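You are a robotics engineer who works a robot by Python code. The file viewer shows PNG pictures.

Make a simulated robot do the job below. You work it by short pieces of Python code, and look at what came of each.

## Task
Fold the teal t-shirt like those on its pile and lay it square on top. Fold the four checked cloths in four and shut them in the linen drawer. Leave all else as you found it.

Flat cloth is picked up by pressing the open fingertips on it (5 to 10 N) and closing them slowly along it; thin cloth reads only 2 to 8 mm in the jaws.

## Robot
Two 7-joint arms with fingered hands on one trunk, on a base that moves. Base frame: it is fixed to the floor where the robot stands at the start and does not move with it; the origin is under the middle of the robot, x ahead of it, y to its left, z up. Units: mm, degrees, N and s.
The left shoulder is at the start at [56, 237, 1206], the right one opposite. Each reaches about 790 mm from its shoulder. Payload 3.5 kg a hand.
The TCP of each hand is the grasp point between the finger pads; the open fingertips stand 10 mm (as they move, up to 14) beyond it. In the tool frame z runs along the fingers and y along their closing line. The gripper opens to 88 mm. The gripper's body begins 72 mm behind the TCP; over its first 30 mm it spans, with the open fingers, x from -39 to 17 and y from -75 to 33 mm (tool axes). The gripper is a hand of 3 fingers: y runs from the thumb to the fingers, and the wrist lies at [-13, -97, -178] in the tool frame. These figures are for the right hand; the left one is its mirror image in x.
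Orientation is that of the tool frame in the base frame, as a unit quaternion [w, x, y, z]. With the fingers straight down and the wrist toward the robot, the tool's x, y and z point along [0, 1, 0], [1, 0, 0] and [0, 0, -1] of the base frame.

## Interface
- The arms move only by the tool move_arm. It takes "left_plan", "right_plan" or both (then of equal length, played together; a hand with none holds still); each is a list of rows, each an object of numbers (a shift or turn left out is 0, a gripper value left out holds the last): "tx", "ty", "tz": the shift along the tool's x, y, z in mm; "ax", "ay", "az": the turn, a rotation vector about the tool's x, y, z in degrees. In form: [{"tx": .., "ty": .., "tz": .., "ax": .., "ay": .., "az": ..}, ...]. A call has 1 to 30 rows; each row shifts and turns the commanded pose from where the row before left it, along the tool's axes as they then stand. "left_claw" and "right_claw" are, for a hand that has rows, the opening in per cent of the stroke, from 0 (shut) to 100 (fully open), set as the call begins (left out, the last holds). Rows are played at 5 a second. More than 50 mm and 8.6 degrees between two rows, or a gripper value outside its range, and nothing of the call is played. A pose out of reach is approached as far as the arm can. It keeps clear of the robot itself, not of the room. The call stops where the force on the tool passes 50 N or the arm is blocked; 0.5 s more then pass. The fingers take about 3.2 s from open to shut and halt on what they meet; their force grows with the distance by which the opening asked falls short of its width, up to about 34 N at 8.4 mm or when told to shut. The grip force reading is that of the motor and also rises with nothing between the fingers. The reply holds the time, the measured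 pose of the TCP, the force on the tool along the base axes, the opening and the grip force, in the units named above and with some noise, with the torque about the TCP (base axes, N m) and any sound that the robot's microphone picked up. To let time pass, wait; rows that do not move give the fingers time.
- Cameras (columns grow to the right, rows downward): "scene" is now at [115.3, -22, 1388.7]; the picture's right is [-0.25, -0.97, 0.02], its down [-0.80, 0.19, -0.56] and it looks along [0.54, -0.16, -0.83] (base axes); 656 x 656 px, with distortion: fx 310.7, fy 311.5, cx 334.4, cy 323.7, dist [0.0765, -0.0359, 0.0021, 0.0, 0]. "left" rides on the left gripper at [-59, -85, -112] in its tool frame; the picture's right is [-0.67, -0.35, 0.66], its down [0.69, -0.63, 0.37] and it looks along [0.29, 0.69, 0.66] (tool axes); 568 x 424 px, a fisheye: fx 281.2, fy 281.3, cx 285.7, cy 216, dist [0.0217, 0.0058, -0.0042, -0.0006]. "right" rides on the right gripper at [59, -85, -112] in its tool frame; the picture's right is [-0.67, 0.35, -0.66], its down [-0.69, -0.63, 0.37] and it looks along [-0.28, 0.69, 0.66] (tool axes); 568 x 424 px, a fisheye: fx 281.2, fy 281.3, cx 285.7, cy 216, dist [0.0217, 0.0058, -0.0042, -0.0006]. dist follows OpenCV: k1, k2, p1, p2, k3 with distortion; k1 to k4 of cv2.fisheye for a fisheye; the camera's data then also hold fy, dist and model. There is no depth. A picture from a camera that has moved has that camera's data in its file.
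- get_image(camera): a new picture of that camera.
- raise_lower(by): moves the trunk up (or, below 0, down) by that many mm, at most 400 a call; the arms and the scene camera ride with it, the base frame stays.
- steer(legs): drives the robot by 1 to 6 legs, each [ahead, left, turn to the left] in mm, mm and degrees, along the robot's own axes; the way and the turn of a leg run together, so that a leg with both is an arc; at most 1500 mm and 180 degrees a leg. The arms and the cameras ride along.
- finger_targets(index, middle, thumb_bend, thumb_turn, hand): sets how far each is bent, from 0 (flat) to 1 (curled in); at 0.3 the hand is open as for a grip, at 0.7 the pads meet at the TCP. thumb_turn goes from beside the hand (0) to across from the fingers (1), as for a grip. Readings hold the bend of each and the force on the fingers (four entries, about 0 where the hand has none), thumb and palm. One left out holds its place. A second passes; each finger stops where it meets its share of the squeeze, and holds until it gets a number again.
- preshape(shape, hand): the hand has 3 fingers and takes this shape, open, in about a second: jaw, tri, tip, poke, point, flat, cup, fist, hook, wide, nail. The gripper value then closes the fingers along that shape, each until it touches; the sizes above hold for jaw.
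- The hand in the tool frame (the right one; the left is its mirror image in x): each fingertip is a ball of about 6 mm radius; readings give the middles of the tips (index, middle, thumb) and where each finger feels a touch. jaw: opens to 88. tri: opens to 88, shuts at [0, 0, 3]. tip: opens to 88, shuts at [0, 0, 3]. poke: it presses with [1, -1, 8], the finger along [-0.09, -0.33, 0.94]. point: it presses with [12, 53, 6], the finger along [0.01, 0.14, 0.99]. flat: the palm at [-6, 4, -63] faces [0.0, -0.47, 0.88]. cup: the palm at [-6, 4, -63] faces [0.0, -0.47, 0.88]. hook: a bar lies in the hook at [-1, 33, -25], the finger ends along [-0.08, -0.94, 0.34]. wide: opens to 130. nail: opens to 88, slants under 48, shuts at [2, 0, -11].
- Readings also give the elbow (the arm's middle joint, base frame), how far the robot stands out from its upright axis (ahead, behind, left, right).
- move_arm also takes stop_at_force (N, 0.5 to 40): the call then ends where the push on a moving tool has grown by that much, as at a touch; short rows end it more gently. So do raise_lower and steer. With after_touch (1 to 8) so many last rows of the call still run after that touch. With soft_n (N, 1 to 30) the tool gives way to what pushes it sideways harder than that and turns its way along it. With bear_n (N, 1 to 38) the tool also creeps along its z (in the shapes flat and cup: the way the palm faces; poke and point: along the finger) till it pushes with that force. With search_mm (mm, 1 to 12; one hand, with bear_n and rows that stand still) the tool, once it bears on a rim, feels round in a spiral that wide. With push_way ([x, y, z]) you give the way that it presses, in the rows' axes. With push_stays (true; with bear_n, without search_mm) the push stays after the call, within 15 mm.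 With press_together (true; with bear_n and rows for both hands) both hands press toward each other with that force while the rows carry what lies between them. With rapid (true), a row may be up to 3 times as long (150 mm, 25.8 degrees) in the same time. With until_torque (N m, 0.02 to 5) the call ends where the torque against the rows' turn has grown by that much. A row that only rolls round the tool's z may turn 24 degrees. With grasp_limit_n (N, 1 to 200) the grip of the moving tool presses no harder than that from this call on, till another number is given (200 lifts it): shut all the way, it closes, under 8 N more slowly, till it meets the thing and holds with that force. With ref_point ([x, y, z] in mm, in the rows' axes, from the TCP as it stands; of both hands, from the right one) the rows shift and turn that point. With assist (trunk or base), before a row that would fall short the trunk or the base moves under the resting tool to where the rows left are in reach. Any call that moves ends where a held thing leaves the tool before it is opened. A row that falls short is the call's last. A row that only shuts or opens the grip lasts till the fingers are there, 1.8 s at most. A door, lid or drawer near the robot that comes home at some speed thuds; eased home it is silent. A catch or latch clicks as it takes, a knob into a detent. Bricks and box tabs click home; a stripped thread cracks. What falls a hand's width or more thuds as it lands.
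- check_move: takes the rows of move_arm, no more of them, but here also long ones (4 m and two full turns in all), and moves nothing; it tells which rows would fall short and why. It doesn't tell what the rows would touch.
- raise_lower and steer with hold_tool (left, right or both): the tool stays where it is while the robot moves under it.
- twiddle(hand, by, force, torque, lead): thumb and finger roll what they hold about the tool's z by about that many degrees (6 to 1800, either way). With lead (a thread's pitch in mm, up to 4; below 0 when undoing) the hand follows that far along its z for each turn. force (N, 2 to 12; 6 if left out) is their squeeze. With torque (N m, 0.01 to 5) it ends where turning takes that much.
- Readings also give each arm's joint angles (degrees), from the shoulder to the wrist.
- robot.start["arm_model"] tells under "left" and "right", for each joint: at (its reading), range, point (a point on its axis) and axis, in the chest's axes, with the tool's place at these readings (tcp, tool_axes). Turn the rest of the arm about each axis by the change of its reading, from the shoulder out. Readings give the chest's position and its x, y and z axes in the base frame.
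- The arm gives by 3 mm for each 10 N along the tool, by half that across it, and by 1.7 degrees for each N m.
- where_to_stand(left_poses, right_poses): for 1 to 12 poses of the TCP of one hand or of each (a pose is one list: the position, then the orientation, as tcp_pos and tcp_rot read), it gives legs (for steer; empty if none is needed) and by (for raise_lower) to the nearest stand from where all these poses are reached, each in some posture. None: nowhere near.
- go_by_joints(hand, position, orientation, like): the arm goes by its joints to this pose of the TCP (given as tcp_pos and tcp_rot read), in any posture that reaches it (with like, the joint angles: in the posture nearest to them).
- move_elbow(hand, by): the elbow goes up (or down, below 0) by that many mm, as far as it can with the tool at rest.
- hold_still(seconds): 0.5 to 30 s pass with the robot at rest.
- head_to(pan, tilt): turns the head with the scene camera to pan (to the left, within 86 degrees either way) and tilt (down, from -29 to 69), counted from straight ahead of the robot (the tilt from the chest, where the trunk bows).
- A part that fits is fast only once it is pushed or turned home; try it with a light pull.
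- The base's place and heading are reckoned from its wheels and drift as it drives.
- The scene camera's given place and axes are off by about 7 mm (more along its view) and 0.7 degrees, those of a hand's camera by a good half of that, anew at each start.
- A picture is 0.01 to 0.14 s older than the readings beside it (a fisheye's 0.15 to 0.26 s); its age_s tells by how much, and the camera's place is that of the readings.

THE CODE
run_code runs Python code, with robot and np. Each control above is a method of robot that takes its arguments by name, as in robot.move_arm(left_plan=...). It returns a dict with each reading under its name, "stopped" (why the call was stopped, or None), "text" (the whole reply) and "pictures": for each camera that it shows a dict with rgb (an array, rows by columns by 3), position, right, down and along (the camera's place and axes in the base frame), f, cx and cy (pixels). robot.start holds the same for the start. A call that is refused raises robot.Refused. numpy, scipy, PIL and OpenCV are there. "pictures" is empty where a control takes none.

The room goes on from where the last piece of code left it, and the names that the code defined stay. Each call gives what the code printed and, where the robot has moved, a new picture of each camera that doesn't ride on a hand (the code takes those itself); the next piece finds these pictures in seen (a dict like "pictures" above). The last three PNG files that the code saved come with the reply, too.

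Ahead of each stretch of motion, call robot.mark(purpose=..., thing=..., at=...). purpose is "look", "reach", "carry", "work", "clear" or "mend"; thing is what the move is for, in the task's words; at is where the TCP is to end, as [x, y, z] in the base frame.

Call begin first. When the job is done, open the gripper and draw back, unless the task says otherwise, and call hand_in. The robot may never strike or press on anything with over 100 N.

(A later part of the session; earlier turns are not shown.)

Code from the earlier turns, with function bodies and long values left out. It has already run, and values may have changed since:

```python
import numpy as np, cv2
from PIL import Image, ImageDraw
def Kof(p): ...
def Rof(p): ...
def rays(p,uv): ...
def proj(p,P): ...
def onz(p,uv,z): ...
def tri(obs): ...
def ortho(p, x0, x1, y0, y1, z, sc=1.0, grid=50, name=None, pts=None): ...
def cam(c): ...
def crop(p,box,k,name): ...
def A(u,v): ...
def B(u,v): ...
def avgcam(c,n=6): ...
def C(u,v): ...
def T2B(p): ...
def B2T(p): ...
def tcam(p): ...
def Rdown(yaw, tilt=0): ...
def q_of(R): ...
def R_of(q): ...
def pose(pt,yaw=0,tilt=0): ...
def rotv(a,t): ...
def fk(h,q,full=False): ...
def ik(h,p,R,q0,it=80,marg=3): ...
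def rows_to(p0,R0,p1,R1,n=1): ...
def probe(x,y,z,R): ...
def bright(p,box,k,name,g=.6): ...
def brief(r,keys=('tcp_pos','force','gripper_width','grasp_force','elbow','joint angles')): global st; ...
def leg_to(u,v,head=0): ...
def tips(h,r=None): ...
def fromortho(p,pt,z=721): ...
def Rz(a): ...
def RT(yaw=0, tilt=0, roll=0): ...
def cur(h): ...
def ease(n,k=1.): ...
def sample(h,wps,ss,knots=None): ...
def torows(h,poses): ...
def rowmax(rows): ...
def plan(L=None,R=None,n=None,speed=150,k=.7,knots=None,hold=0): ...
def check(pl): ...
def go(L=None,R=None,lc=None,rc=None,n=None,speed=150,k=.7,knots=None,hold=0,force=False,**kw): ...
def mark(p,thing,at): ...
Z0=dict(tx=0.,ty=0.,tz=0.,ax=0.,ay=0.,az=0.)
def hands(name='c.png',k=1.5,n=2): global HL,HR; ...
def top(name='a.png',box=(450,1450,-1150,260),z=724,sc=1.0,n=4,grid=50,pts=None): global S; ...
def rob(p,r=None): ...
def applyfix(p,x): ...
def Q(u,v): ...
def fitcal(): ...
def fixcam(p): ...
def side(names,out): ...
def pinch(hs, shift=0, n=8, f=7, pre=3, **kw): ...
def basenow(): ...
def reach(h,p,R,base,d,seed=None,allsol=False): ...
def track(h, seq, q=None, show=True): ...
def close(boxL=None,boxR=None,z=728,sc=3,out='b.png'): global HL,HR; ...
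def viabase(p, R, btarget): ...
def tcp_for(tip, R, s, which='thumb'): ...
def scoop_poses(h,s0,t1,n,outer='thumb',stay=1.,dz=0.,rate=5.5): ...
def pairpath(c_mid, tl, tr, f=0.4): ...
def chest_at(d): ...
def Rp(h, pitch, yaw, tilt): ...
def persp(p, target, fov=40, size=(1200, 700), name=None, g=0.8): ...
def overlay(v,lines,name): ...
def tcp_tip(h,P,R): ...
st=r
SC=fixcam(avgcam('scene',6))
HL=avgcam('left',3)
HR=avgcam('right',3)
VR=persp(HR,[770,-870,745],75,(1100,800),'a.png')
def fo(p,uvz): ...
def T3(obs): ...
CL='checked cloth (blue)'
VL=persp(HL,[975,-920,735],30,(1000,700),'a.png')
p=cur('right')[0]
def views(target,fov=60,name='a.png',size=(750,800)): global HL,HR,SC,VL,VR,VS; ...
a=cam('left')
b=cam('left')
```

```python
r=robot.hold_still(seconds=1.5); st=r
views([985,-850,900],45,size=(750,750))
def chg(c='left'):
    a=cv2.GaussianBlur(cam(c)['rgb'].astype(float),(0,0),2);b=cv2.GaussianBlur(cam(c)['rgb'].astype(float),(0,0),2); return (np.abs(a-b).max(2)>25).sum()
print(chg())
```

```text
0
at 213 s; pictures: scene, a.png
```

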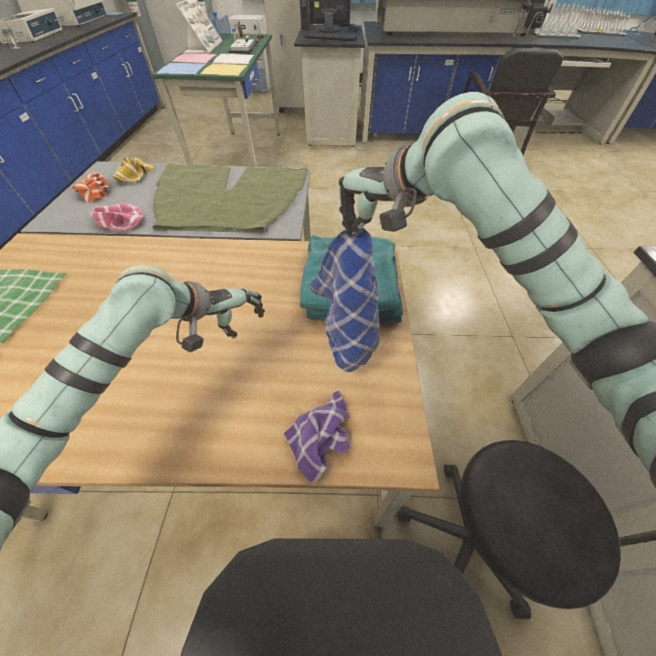

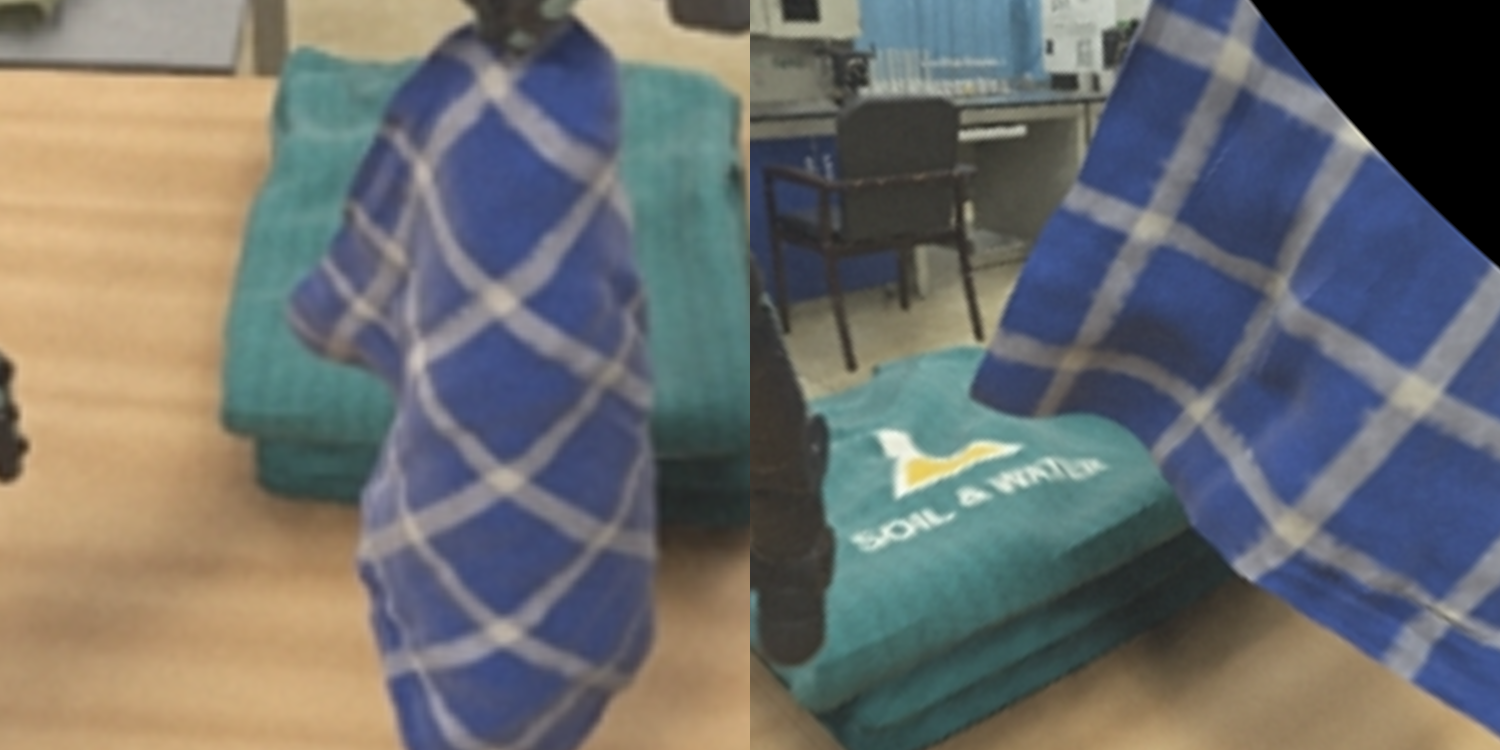

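```python
Cn=T3([(VS,(288,318)),(VL,(972-750,398))])
X1=T3([(VS,(364,312)),(VL,(1073-750,362))])
P1=T3([(VS,(324,262)),(VL,(995-750,345))])
P2=T3([(VS,(336,356)),(VL,(1045-750,414))])
X2=T3([(VS,(395,252)),(VL,(1148-750,230))])
P3=T3([(VS,(352,205)),(VL,(1070-750,197))])
n=np.cross(P1-Cn,P2-Cn); print(n/np.linalg.norm(n)*10); n=np.cross(P3-Cn,X1-Cn); print(n/np.linalg.norm(n)*10)
```

```text
[1017.8 -811.7  894.6] [2.4 2.4]
[1011.  -845.2  903. ] [5.4 5.4]
[1032.3 -827.5  908.8] [6.8 6.8]
[1006.2 -832.5  886.3] [1.6 1.6]
[ 993.3 -859.9  949.5] [7.8 7.8]
[1009.5 -842.3  959.3] [7.2 7.2]
[ 6.6 -0.7 -7.5]
[ 9.8 -1.9  0.4]
at 213 s; pictures: none, as the robot has not moved
```

```python
Rg=RT(-12,0,-50); G=np.array([1004,-836,903.])
mark('reach',CL,G)
go(L=[(G-Rg[:,2]*55,Rg)],lc=65,speed=150)
VL0=VL
views([1005,-830,905],50,size=(750,750))
def dots(v,P,im,off=0,c='red'):
    d=ImageDraw.Draw(im)
    for a,b in proj(v,T2B(np.array(P,float))): d.ellipse([a+off-3,b-3,a+off+3,b+3],fill=c)
im=Image.open('a.png'); dots(VS,[G,Cn],im); dots(VL,[G,Cn],im,750); dots(VS,B2T(tips('left')),im,0,'lime'); dots(VL,B2T(tips('left')),im,750,'lime'); im.save('a.png')
```

```text
t 215.2 stopped None base [260.5, -937.3, -4.6] chest [263.2, -937.9, 1192.5] pitch 5.5 out [710.0, 260.0, 370.0, 380.0]
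  left T [1013.1 -795.6  938.7] F [-2.  -1.8 -0.6] w 55.7 g 0.0 elb [ 661.  -589.8 1029. ] q [ 54  21 -14  55  95 -69  26] ff [0.0, 0.1, 0.1, 0.0, 0.0, 0.0]
  right T [ 930.7 -885.8 1109.7] F [ 2.3 -1.  -1.2] w 0.0 g 14.9 elb [  718.3 -1195.4  1094. ] q [ 66  29 -28 100  78 -94  45] ff [0.1, 0.0, 0.0, 0.1, 0.0, 0.1]
  >> left joints allow a turn about the tool's z of: [30.0, -80.0]
at 215 s; pictures: scene, a.png
```

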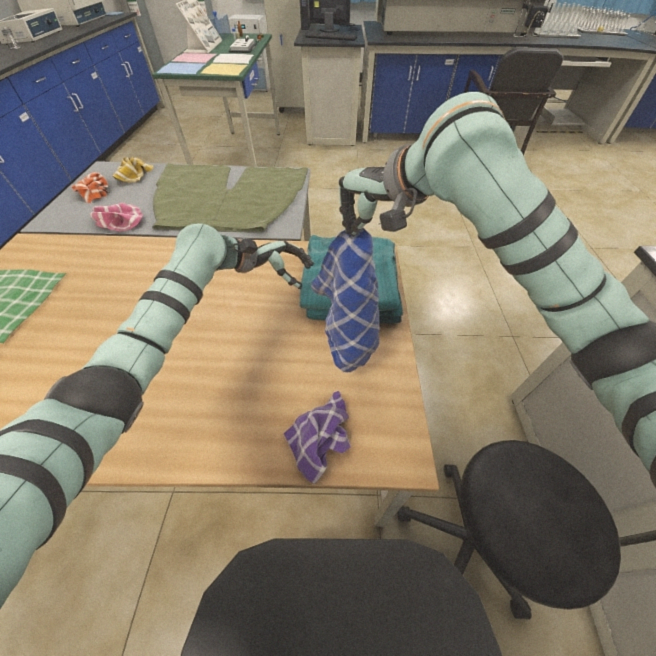

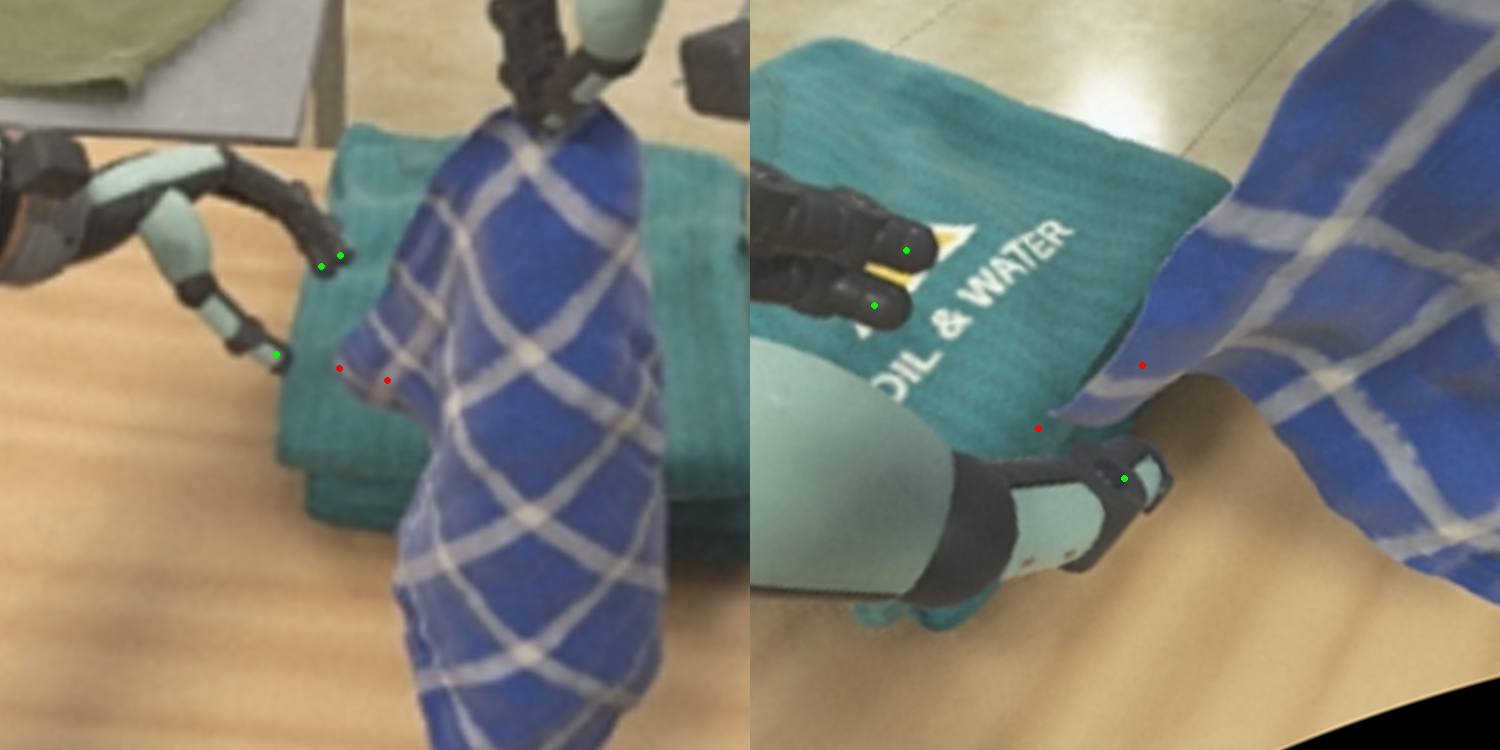

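```python
Cn=T3([(VL0,(222,398)),(VL,(300,415)),(VS,(337,362))]); X1=T3([(VL0,(323,362)),(VL,(487,347)),(VS,(402,357))])
G=Cn+(X1-Cn)*.68; print(G, (G-cur('left')[0])@Rg)
go(L=[(G-Rg[:,2]*1,Rg)],n=5)
HL=avgcam('left',2); Image.fromarray(HL['rgb']).resize((1136,848),Image.LANCZOS).save('b.png')
r=robot.move_arm(left_plan=[Z0]*10,left_claw=0,grasp_limit_n=15); brief(r); print(st['left_fingertips'])
hands()
```

```text
[1017.  -812.6  896.2] [3.2 2.6 3.3]
[ 992.6 -841.1  914. ] [10.1  9.3 11.3]
[1000.4 -831.9  908.3] [-1.3 -4.9 48.8]
t 216.5 stopped None base [260.5, -937.3, -4.6] chest [263.1, -938.0, 1192.5] pitch 5.5 out [700.0, 260.0, 350.0, 380.0]
  left T [1001.  -831.   908.7] F [-2.  -1.7 -0.3] w 55.7 g 0.1 elb [ 651.9 -606.1 1011. ] q [ 51  17 -16  57  90 -64  26] ff [0.0, 0.0, 0.0, 0.0, 0.1, 0.0]
  right T [ 930.7 -885.9 1109.7] F [ 2.3 -0.9 -1.1] w 0.0 g 15.1 elb [  718.3 -1195.4  1094. ] q [ 66  29 -28 100  78 -94  45] ff [0.0, 0.0, 0.0, 0.0, 0.0, 0.1]
  >> left joints allow a turn about the tool's z of: [30.0, -80.0]
t 221.3 stopped None base [260.5, -937.3, -4.6] chest [263.1, -937.9, 1192.5] pitch 5.5 out [680.0, 260.0, 350.0, 380.0]
  left T [1001.  -830.5  909. ] F [-2.4 -1.8  0.9] w 0.0 g 14.6 elb [ 651.9 -606.1 1011. ] q [ 51  17 -16  57  90 -64  26] ff [0.0, 0.0, 0.1, 0.0, 0.1, 0.0]
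  right T [ 930.8 -885.6 1109.3] F [ 2.7 -0.6 -2.5] w 0.0 g 14.8 elb [  718.3 -1195.4  1094. ] q [ 66  29 -28 100  78 -94  45] ff [0.1, 0.0, 0.0, 0.0, 0.0, 0.0]
  >> left_mean force: [-2.44, -1.34, 0.04]
  >> right_mean force: [2.36, -1.13, -1.61]
  >> left joints allow a turn about the tool's z of: [30.0, -80.0]
[[-4.8, -1.9, 1.6], [7.0, 0.2, 3.7], [2.3, -5.6, 3.0]]
at 221 s; pictures: scene, b.png, c.png
```

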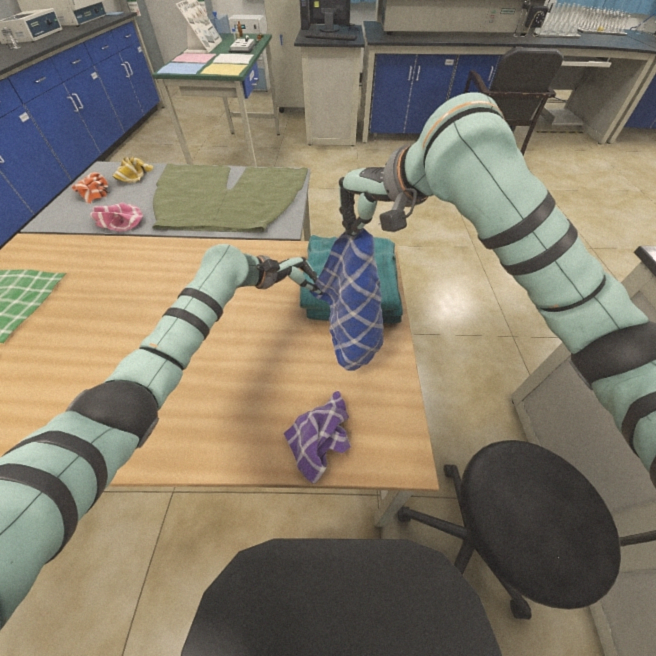

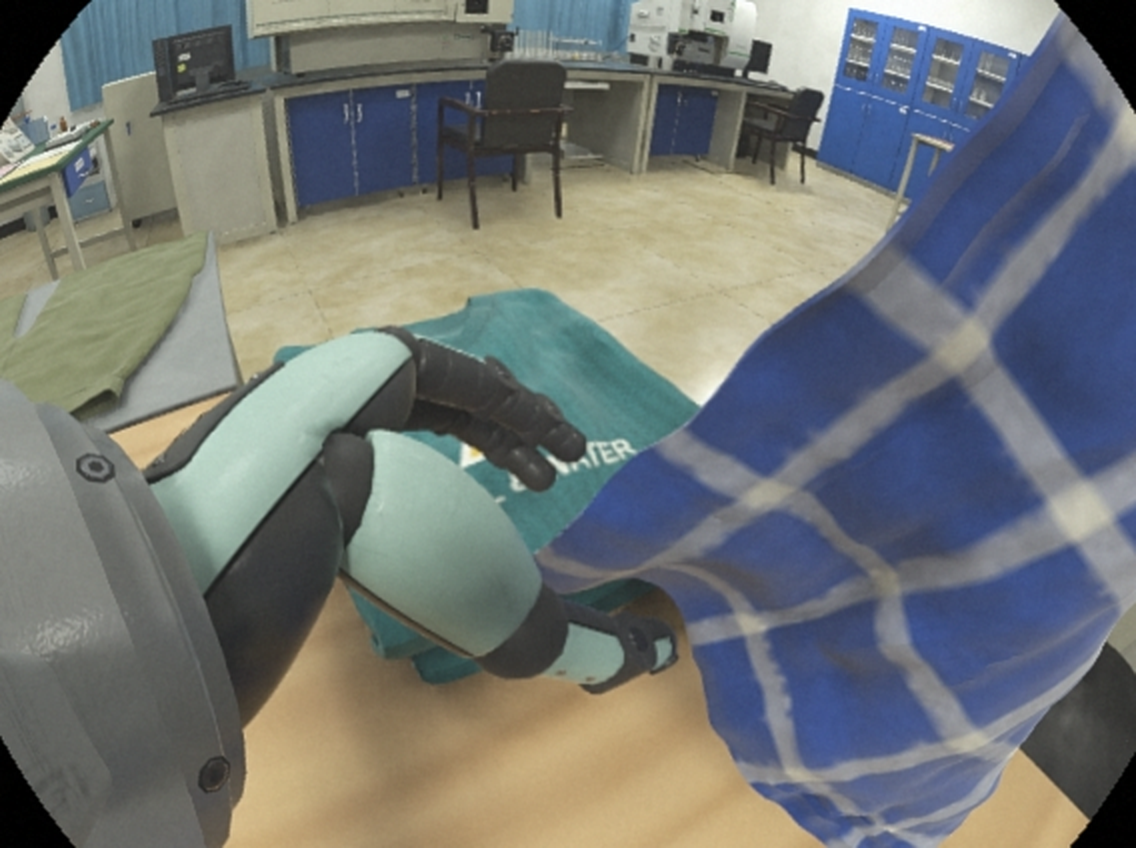

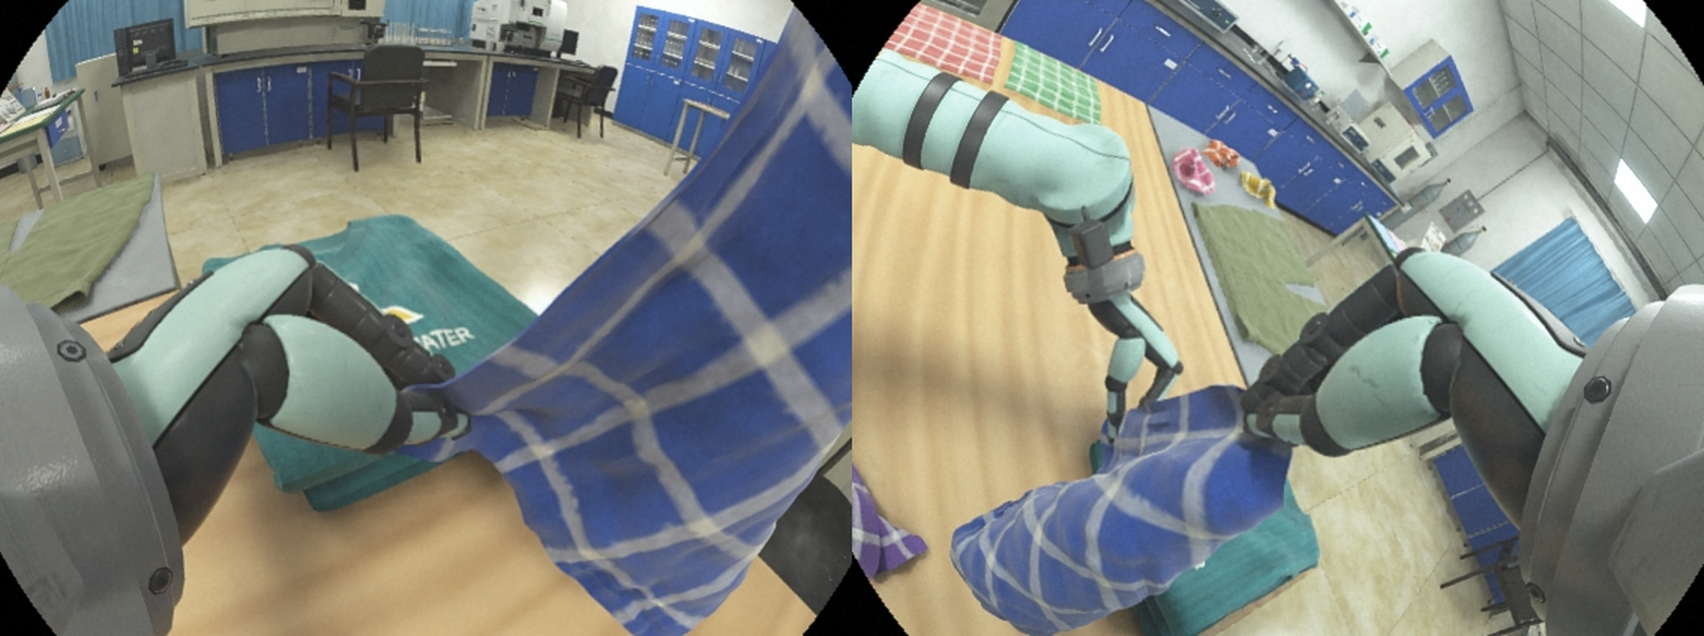

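```python
mark('carry',CL,[760,-295,1040])
go(L=[[965,-715,975],([880,-640,1045],RT(-5,10,-12))],R=[[915,-862,1085],([887,-850,1045],RT(8,10,25))],speed=130,knots=[0,.52,1])
r=robot.steer(legs=[leg_to(320,-560,2)]); brief(r); print(basenow())
views([830,-410,920],75); _=top('b.png',box=(550,1250,-900,0),sc=1.2)
```

```text
t 224.1 stopped None base [260.5, -937.3, -4.6] chest [262.1, -936.7, 1192.1] pitch 5.5 out [550.0, 260.0, 550.0, 350.0]
  left T [ 880.  -639.4 1044.6] F [-0.2 -2.8 -0.3] w 0.0 g 14.8 elb [ 556.6 -423.4 1064. ] q [ 36  56 -12 118  79 -90  66] ff [0.1, 0.1, 0.0, 0.0, 0.0, 0.0]
  right T [ 887.2 -849.3 1045.2] F [0.9 0.7 0.5] w 0.0 g 15.0 elb [  681.8 -1169.7  1019. ] q [  53   20  -32  111   57 -101   93] ff [0.1, 0.0, 0.0, 0.0, 0.1, 0.1]
  >> left joints allow a turn about the tool's z of: [120.0, -70.0]
  >> right joints allow a turn about the tool's z of: [50.0, -300.0]
t 226.8 stopped None base [246.6, -596.6, -5.3] chest [248.0, -592.8, 1192.1] pitch 5.5 out [550.0, 260.0, 550.0, 350.0]
  left T [ 824.8 -303.3 1043.4] F [-0.8 -3.  -0.5] w 0.0 g 15.1 elb [ 502.4  -85.6 1064. ] q [ 36  56 -12 118  79 -90  66] ff [0.0, 0.1, 0.0, 0.0, 0.0, 0.0]
  right T [ 830.8 -512.8 1045.6] F [0.4 1.5 0.1] w 0.0 g 15.0 elb [ 623.8 -833.3 1019. ] q [  53   20  -32  111   57 -101   93] ff [0.1, 0.0, 0.1, 0.1, 0.0, 0.1]
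(np.float64(318.44969690593945), np.float64(-561.5451099782771), np.float64(1.7999999999999998))
at 228 s; pictures: scene, a.png, b.png
```

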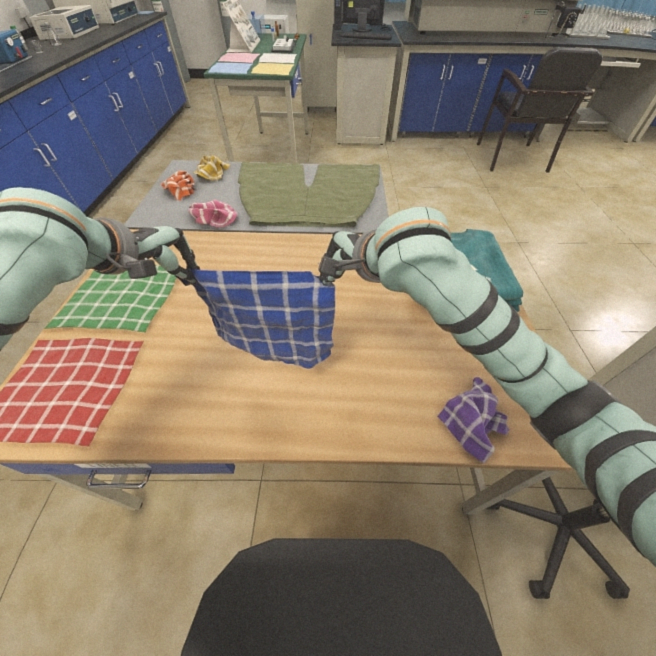

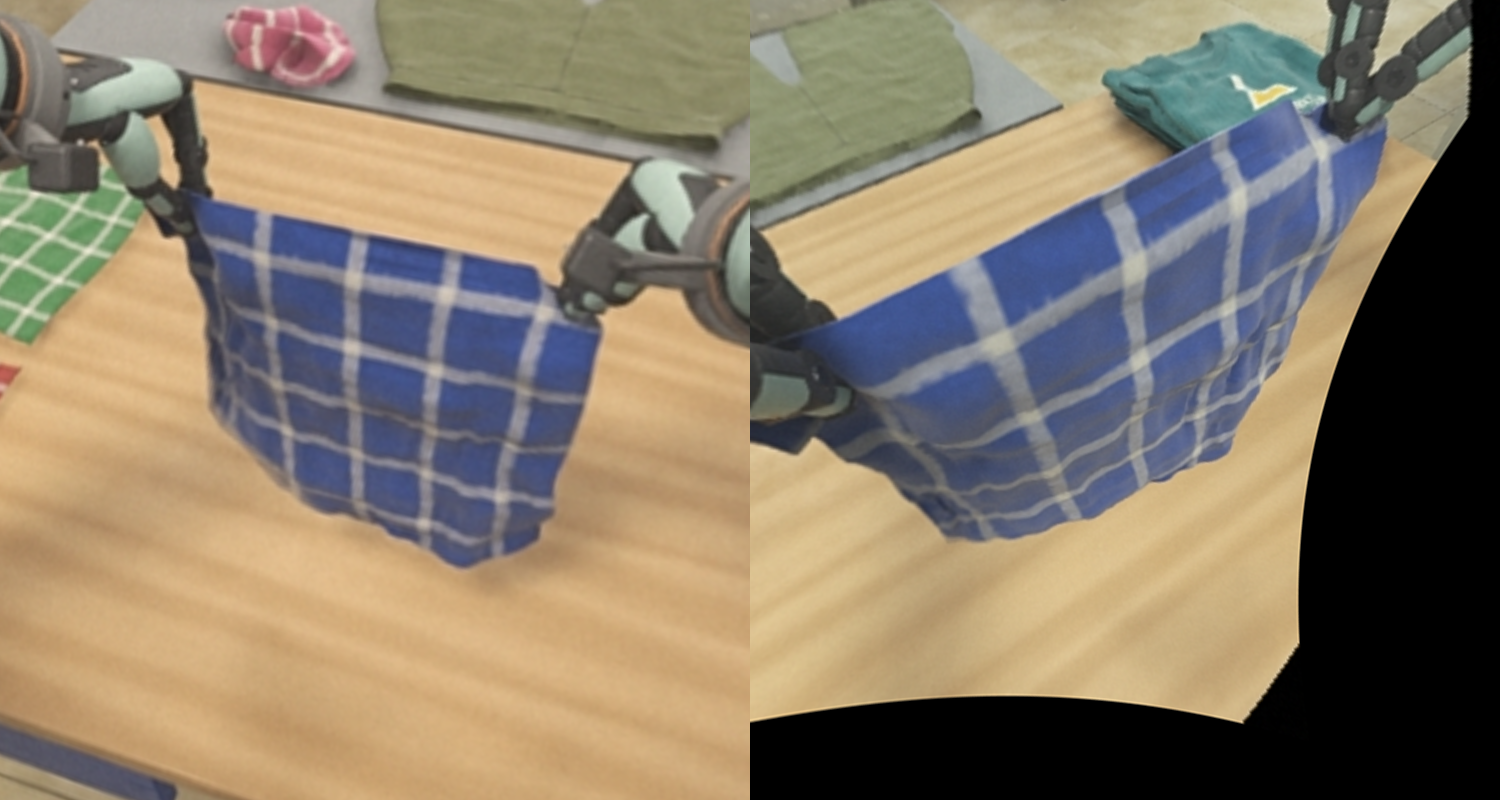

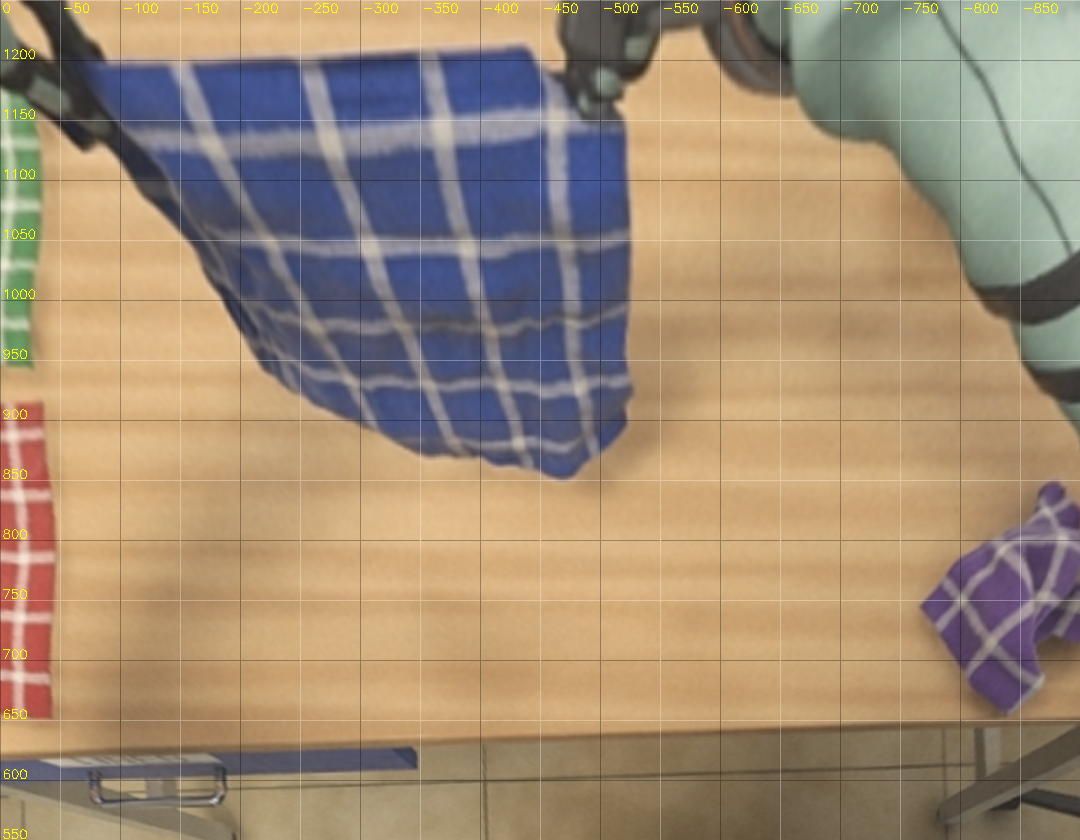

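```python
mark('work',CL,[930,-303,745])
go(L=[[735,-306,1005],[700,-306,955],[775,-305,860],[865,-304,782],([928,-303,745],RT(-3,-5,-12))],
   R=[[742,-513,1005],[707,-513,955],[782,-512,860],[872,-511,782],([935,-510,745],RT(6,-5,22))],n=24,knots=[0,.2,.36,.58,.8,1],k=.4)
_=top(box=(600,1050,-650,-150),sc=2.2,z=724); hands()
```

```text
t 233.7 stopped None base [246.6, -596.7, -5.3] chest [249.0, -594.3, 1191.6] pitch 5.6 out [660.0, 260.0, 400.0, 310.0]
  left T [ 928.7 -304.6  745.1] F [-1.8 -1.6  0.3] w 0.0 g 15.2 elb [ 571.3 -218.1 1000. ] q [ 45  27 -27  49  64 -54  22] ff [0.1, 0.0, 0.0, 0.0, 0.0, 0.1]
  right T [ 936.2 -510.4  743.9] F [1.1 0.5 1. ] w 0.0 g 15.1 elb [ 628.3 -715.8 1039. ] q [ 64   0 -48  21  62 -35  40] ff [0.0, 0.1, 0.1, 0.1, 0.0, 0.0]
  >> left joints allow a turn about the tool's z of: [20.0, -70.0]
  >> right joints allow a turn about the tool's z of: [10.0, 0.0]
at 234 s; pictures: scene, a.png, c.png
```

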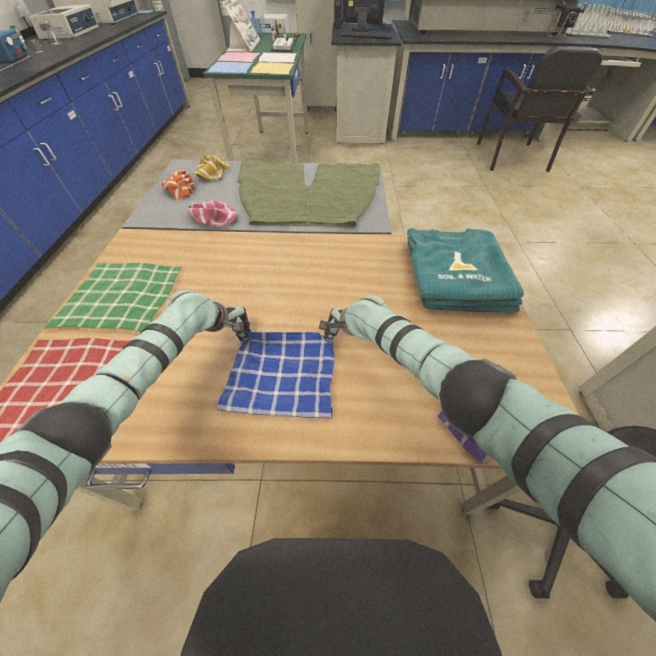

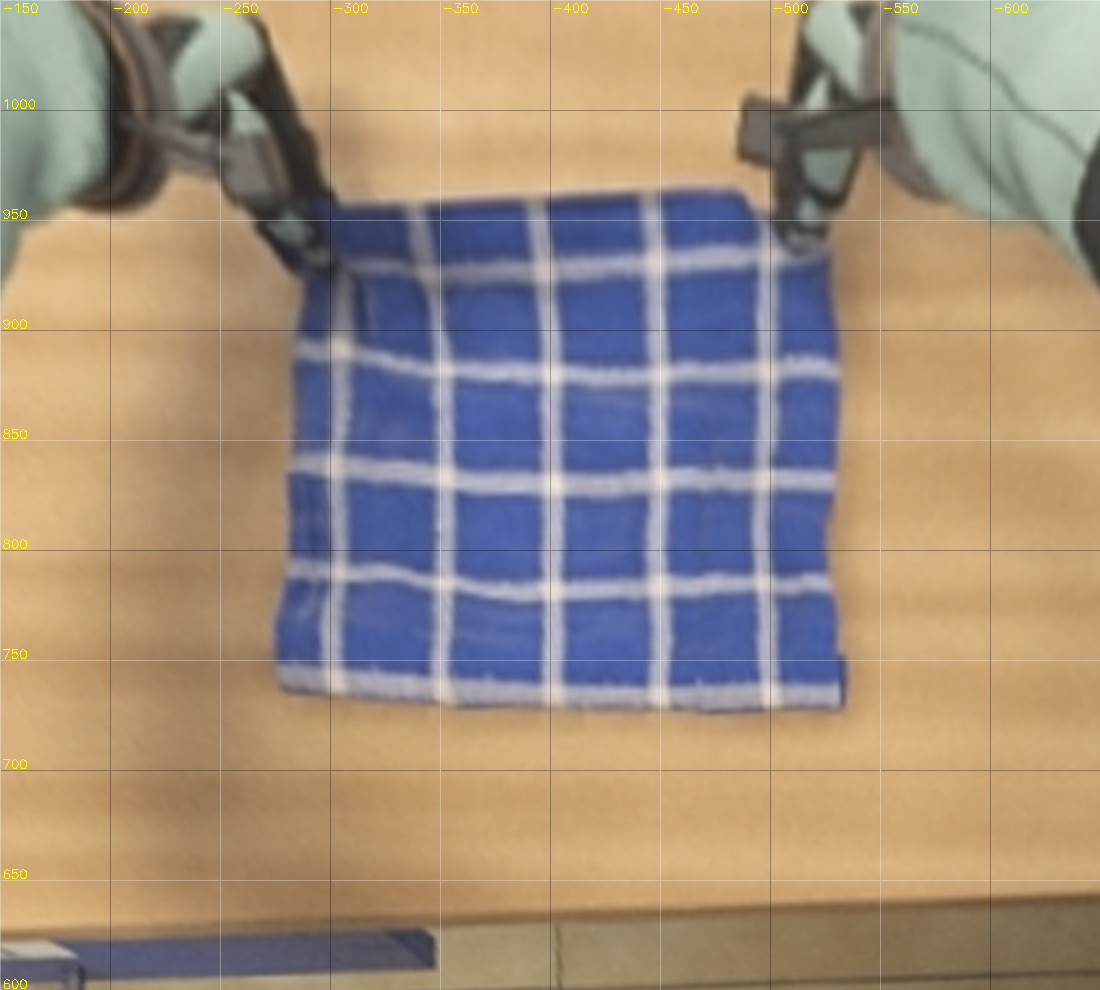

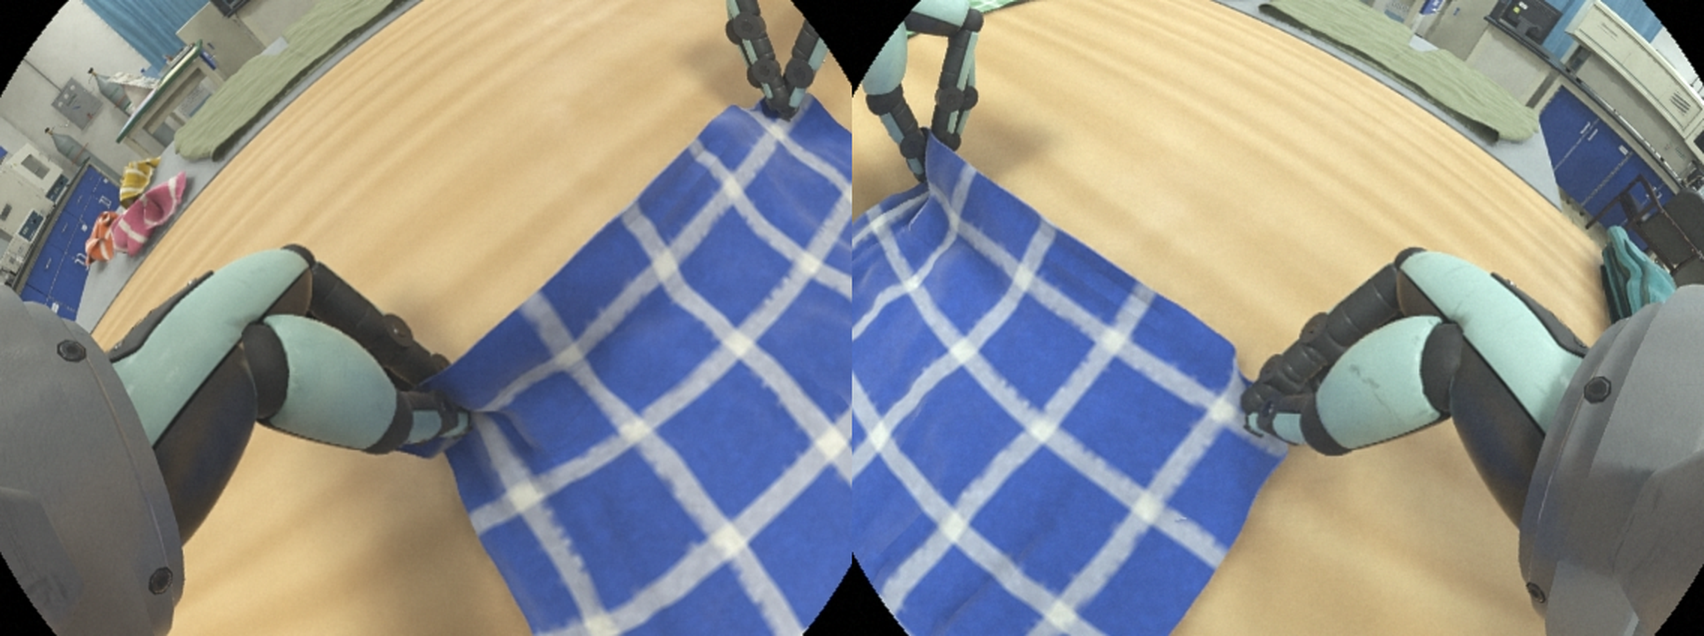

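```python
mark('mend',CL,[903,-303,745])
def both(pts,vl,vr,du=7,Rl=None,Rr=None):
    L=[[u,vl,z] for u,z in pts]; R=[[u+du,vr,z] for u,z in pts]
    if Rl is not None: L[-1]=(L[-1],Rl); R[-1]=(R[-1],Rr)
    return dict(L=L,R=R)
go(**both([(885,870),(790,985),(660,990),(596,950),(590,895)],-305,-511,7,RT(-3,-12,-12),RT(6,-12,22)),n=24,k=.6)
views([600,-410,720],70,name='b.png')
go(**both([(660,865),(770,800),(850,762),(903,745)],-304,-511,7,RT(-3,-5,-12),RT(6,-5,22)),n=18,k=.5)
_=top(box=(600,1050,-650,-150),sc=2.2,z=724)
```

```text
CHECK: left hand would fall short: row 17, 18, 19 (row 17: joint 4 at its end (1 is at the shoulder); short by 5.0 mm and 0.0 degrees; another posture of the arm reaches the last pose; with assist the robot looks for a place from which the rows are in reach)
Traceback (most recent call last):
  File "code70", line 7, in <module>
    go(**both([(885,870),(790,985),(660,990),(596,950),(590,895)],-305,-511,7,RT(-3,-12,-12),RT(6,-12,22)),n=24,k=.6)
    ~~^^^^^^^^^^^^^^^^^^^^^^^^^^^^^^^^^^^^^^^^^^^^^^^^^^^^^^^^^^^^^^^^^^^^^^^^^^^^^^^^^^^^^^^^^^^^^^^^^^^^^^^^^^^^^^^
  File "code11", line 53, in go
    if not force: raise Exception('falls short')
                  ^^^^^^^^^^^^^^^^^^^^^^^^^^^^^^
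Exception: falls short
at 234 s; pictures: scene
```

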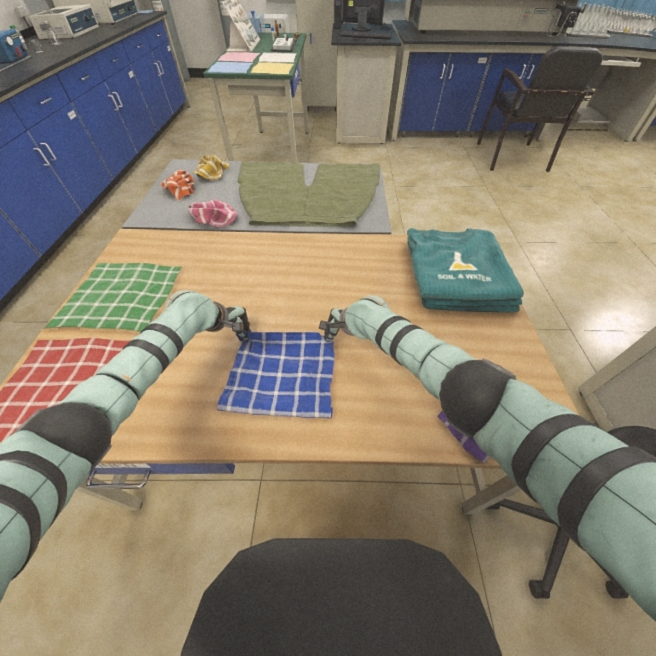

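```python
print(cur('left'),cur('right'))
print([k for k in st.keys()])
top('a.png',box=(560,1260,-1000,260),z=722,sc=1.0)
hands('c.png')
```

```text
(array([ 928.7, -304.6,  745.1]), array([[ 0. ,  1. , -0.1],
       [ 1. , -0.1, -0.2],
       [-0.2, -0.1, -1. ]])) (array([ 936.2, -510.4,  743.9]), array([[-0.1,  1. , -0.1],
       [ 0.9,  0.1,  0.4],
       [ 0.4, -0.1, -0.9]]))
['stopped', 'text', 't', 'left_tcp_pos', 'left_tcp_rot', 'left_force', 'left_ft_torque', 'left_gripper_width', 'left_grasp_force', 'left_shape', 'left_bend', 'left_finger forces', 'left_fingertips', 'left_joint angles', 'left_elbow', 'right_tcp_pos', 'right_tcp_rot', 'right_force', 'right_ft_torque', 'right_gripper_width', 'right_grasp_force', 'right_shape', 'right_bend', 'right_finger forces', 'right_fingertips', 'right_joint angles', 'right_elbow', "left joints allow a turn about the tool's z of", "right joints allow a turn about the tool's z of", 'trunk travel left (down, up)', 'robot x, y, heading', 'stands out', 'chest position', 'chest axes', 'head pan, tilt', 'pictures']
at 234 s; pictures: a.png, c.png
```

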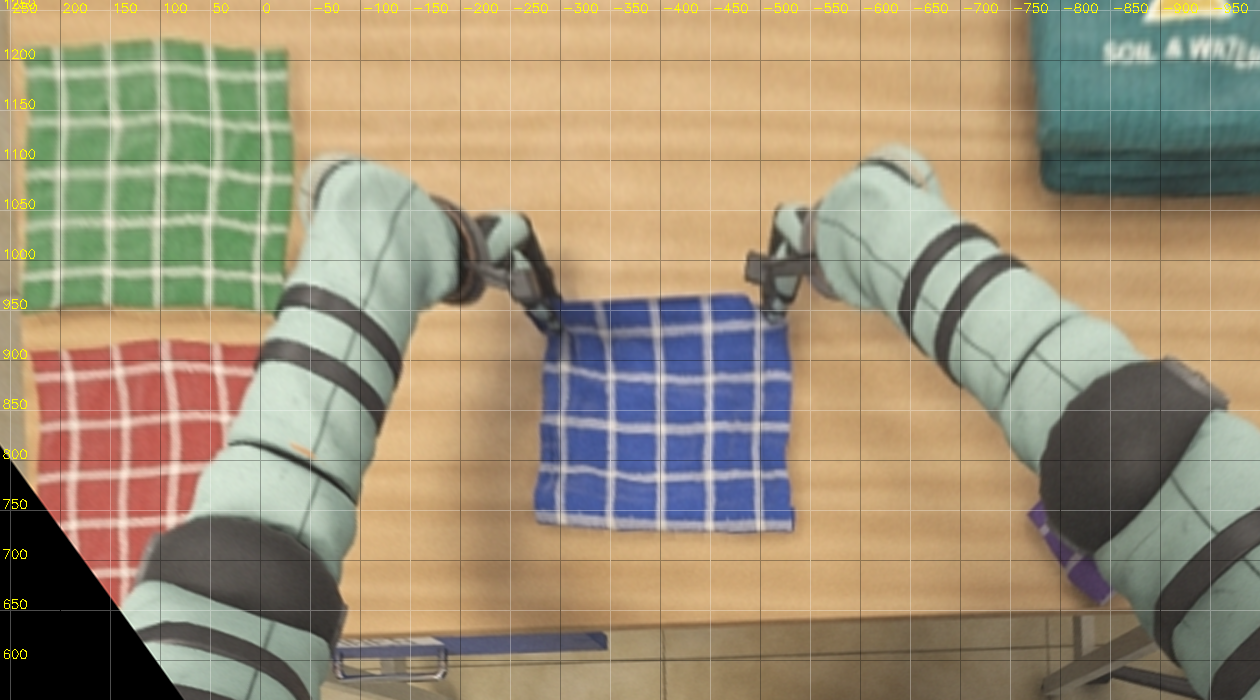

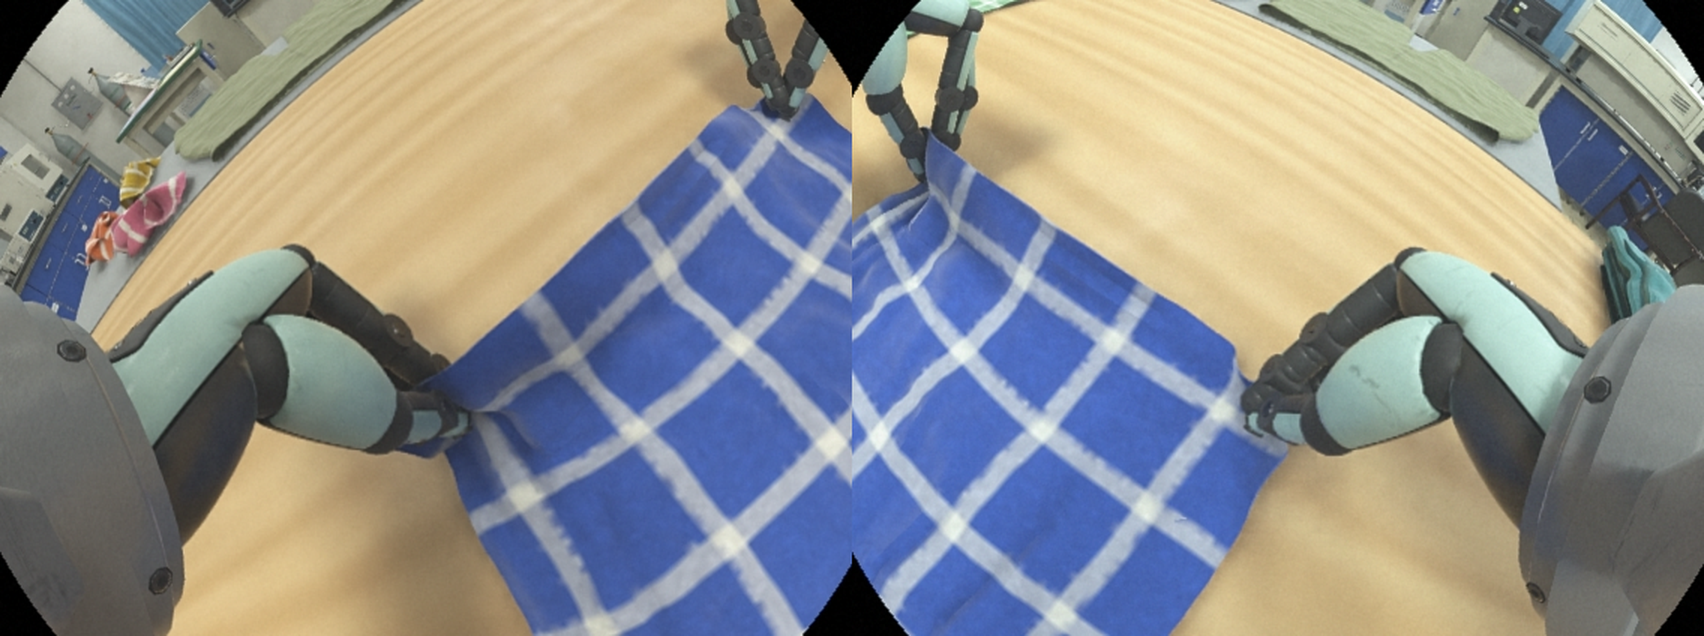

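```python
pl_,Rl0=cur('left'); pr_,Rr0=cur('right')
def edgepath(tl=-25,apex=955,ub=592,vl=-304.6,vr=-510.4,du=7):
    pts=[(860,850,-10),(750,apex-10,tl*.8),(650,apex,tl),(ub,apex-25,tl),(ub,895,tl*.8)]
    L=[([u,vl,z],RT(-3,t,-12)) for u,z,t in pts]; R=[([u+du,vr,z],RT(6,t,20)) for u,z,t in pts]
    return L,R
for tl in (-15,-25,-32):
    L,R=edgepath(tl)
    pl=plan(L,R,speed=220); ok,t=check(pl); print(tl,ok,len(pl['left_plan']),t[:600])
```

```text
-15 False 15 left hand would fall short: row 12 (row 12: joint 4 at its end (1 is at the shoulder); short by 31.0 mm and 0.0 degrees; another posture of the arm reaches the last pose; with assist the robot looks for a place from which the rows are in reach)
-25 True 15 every row is in reach
-32 True 15 every row is in reach
at 234 s; pictures: scene
```

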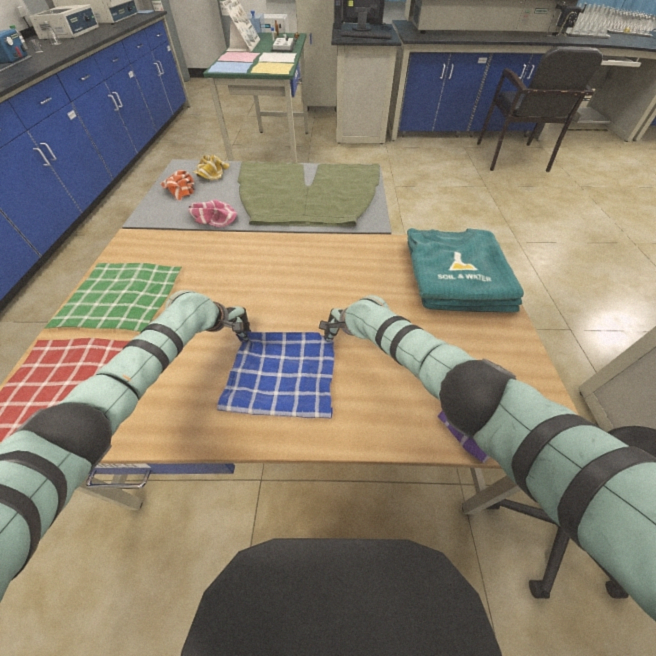

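```python
L,R=edgepath(-28)
mark('work',CL,L[-1][0])
go(L=L,R=R,speed=200)
hands('c.png')
```

```text
t 237.8 stopped None base [246.6, -596.7, -5.3] chest [246.8, -594.0, 1191.8] pitch 5.5 out [360.0, 260.0, 580.0, 380.0]
  left T [ 590.8 -308.3  894. ] F [-1.7 -1.   0.4] w 0.0 g 15.1 elb [ 375.9  -48.9 1055. ] q [   6   65  -17  142   87 -100   87] ff [0.0, 0.1, 0.0, 0.1, 0.1, 0.0]
  right T [ 597.  -511.8  895.9] F [ 1.6 -0.4  1.4] w 0.0 g 15.1 elb [ 615.6 -864.5 1017. ] q [  53   28  -67  129   76 -113  142] ff [0.1, 0.0, 0.0, 0.0, 0.0, 0.1]
  >> left joints allow a turn about the tool's z of: [130.0, -50.0]
  >> right joints allow a turn about the tool's z of: [20.0, -330.0]
at 238 s; pictures: scene, c.png
```

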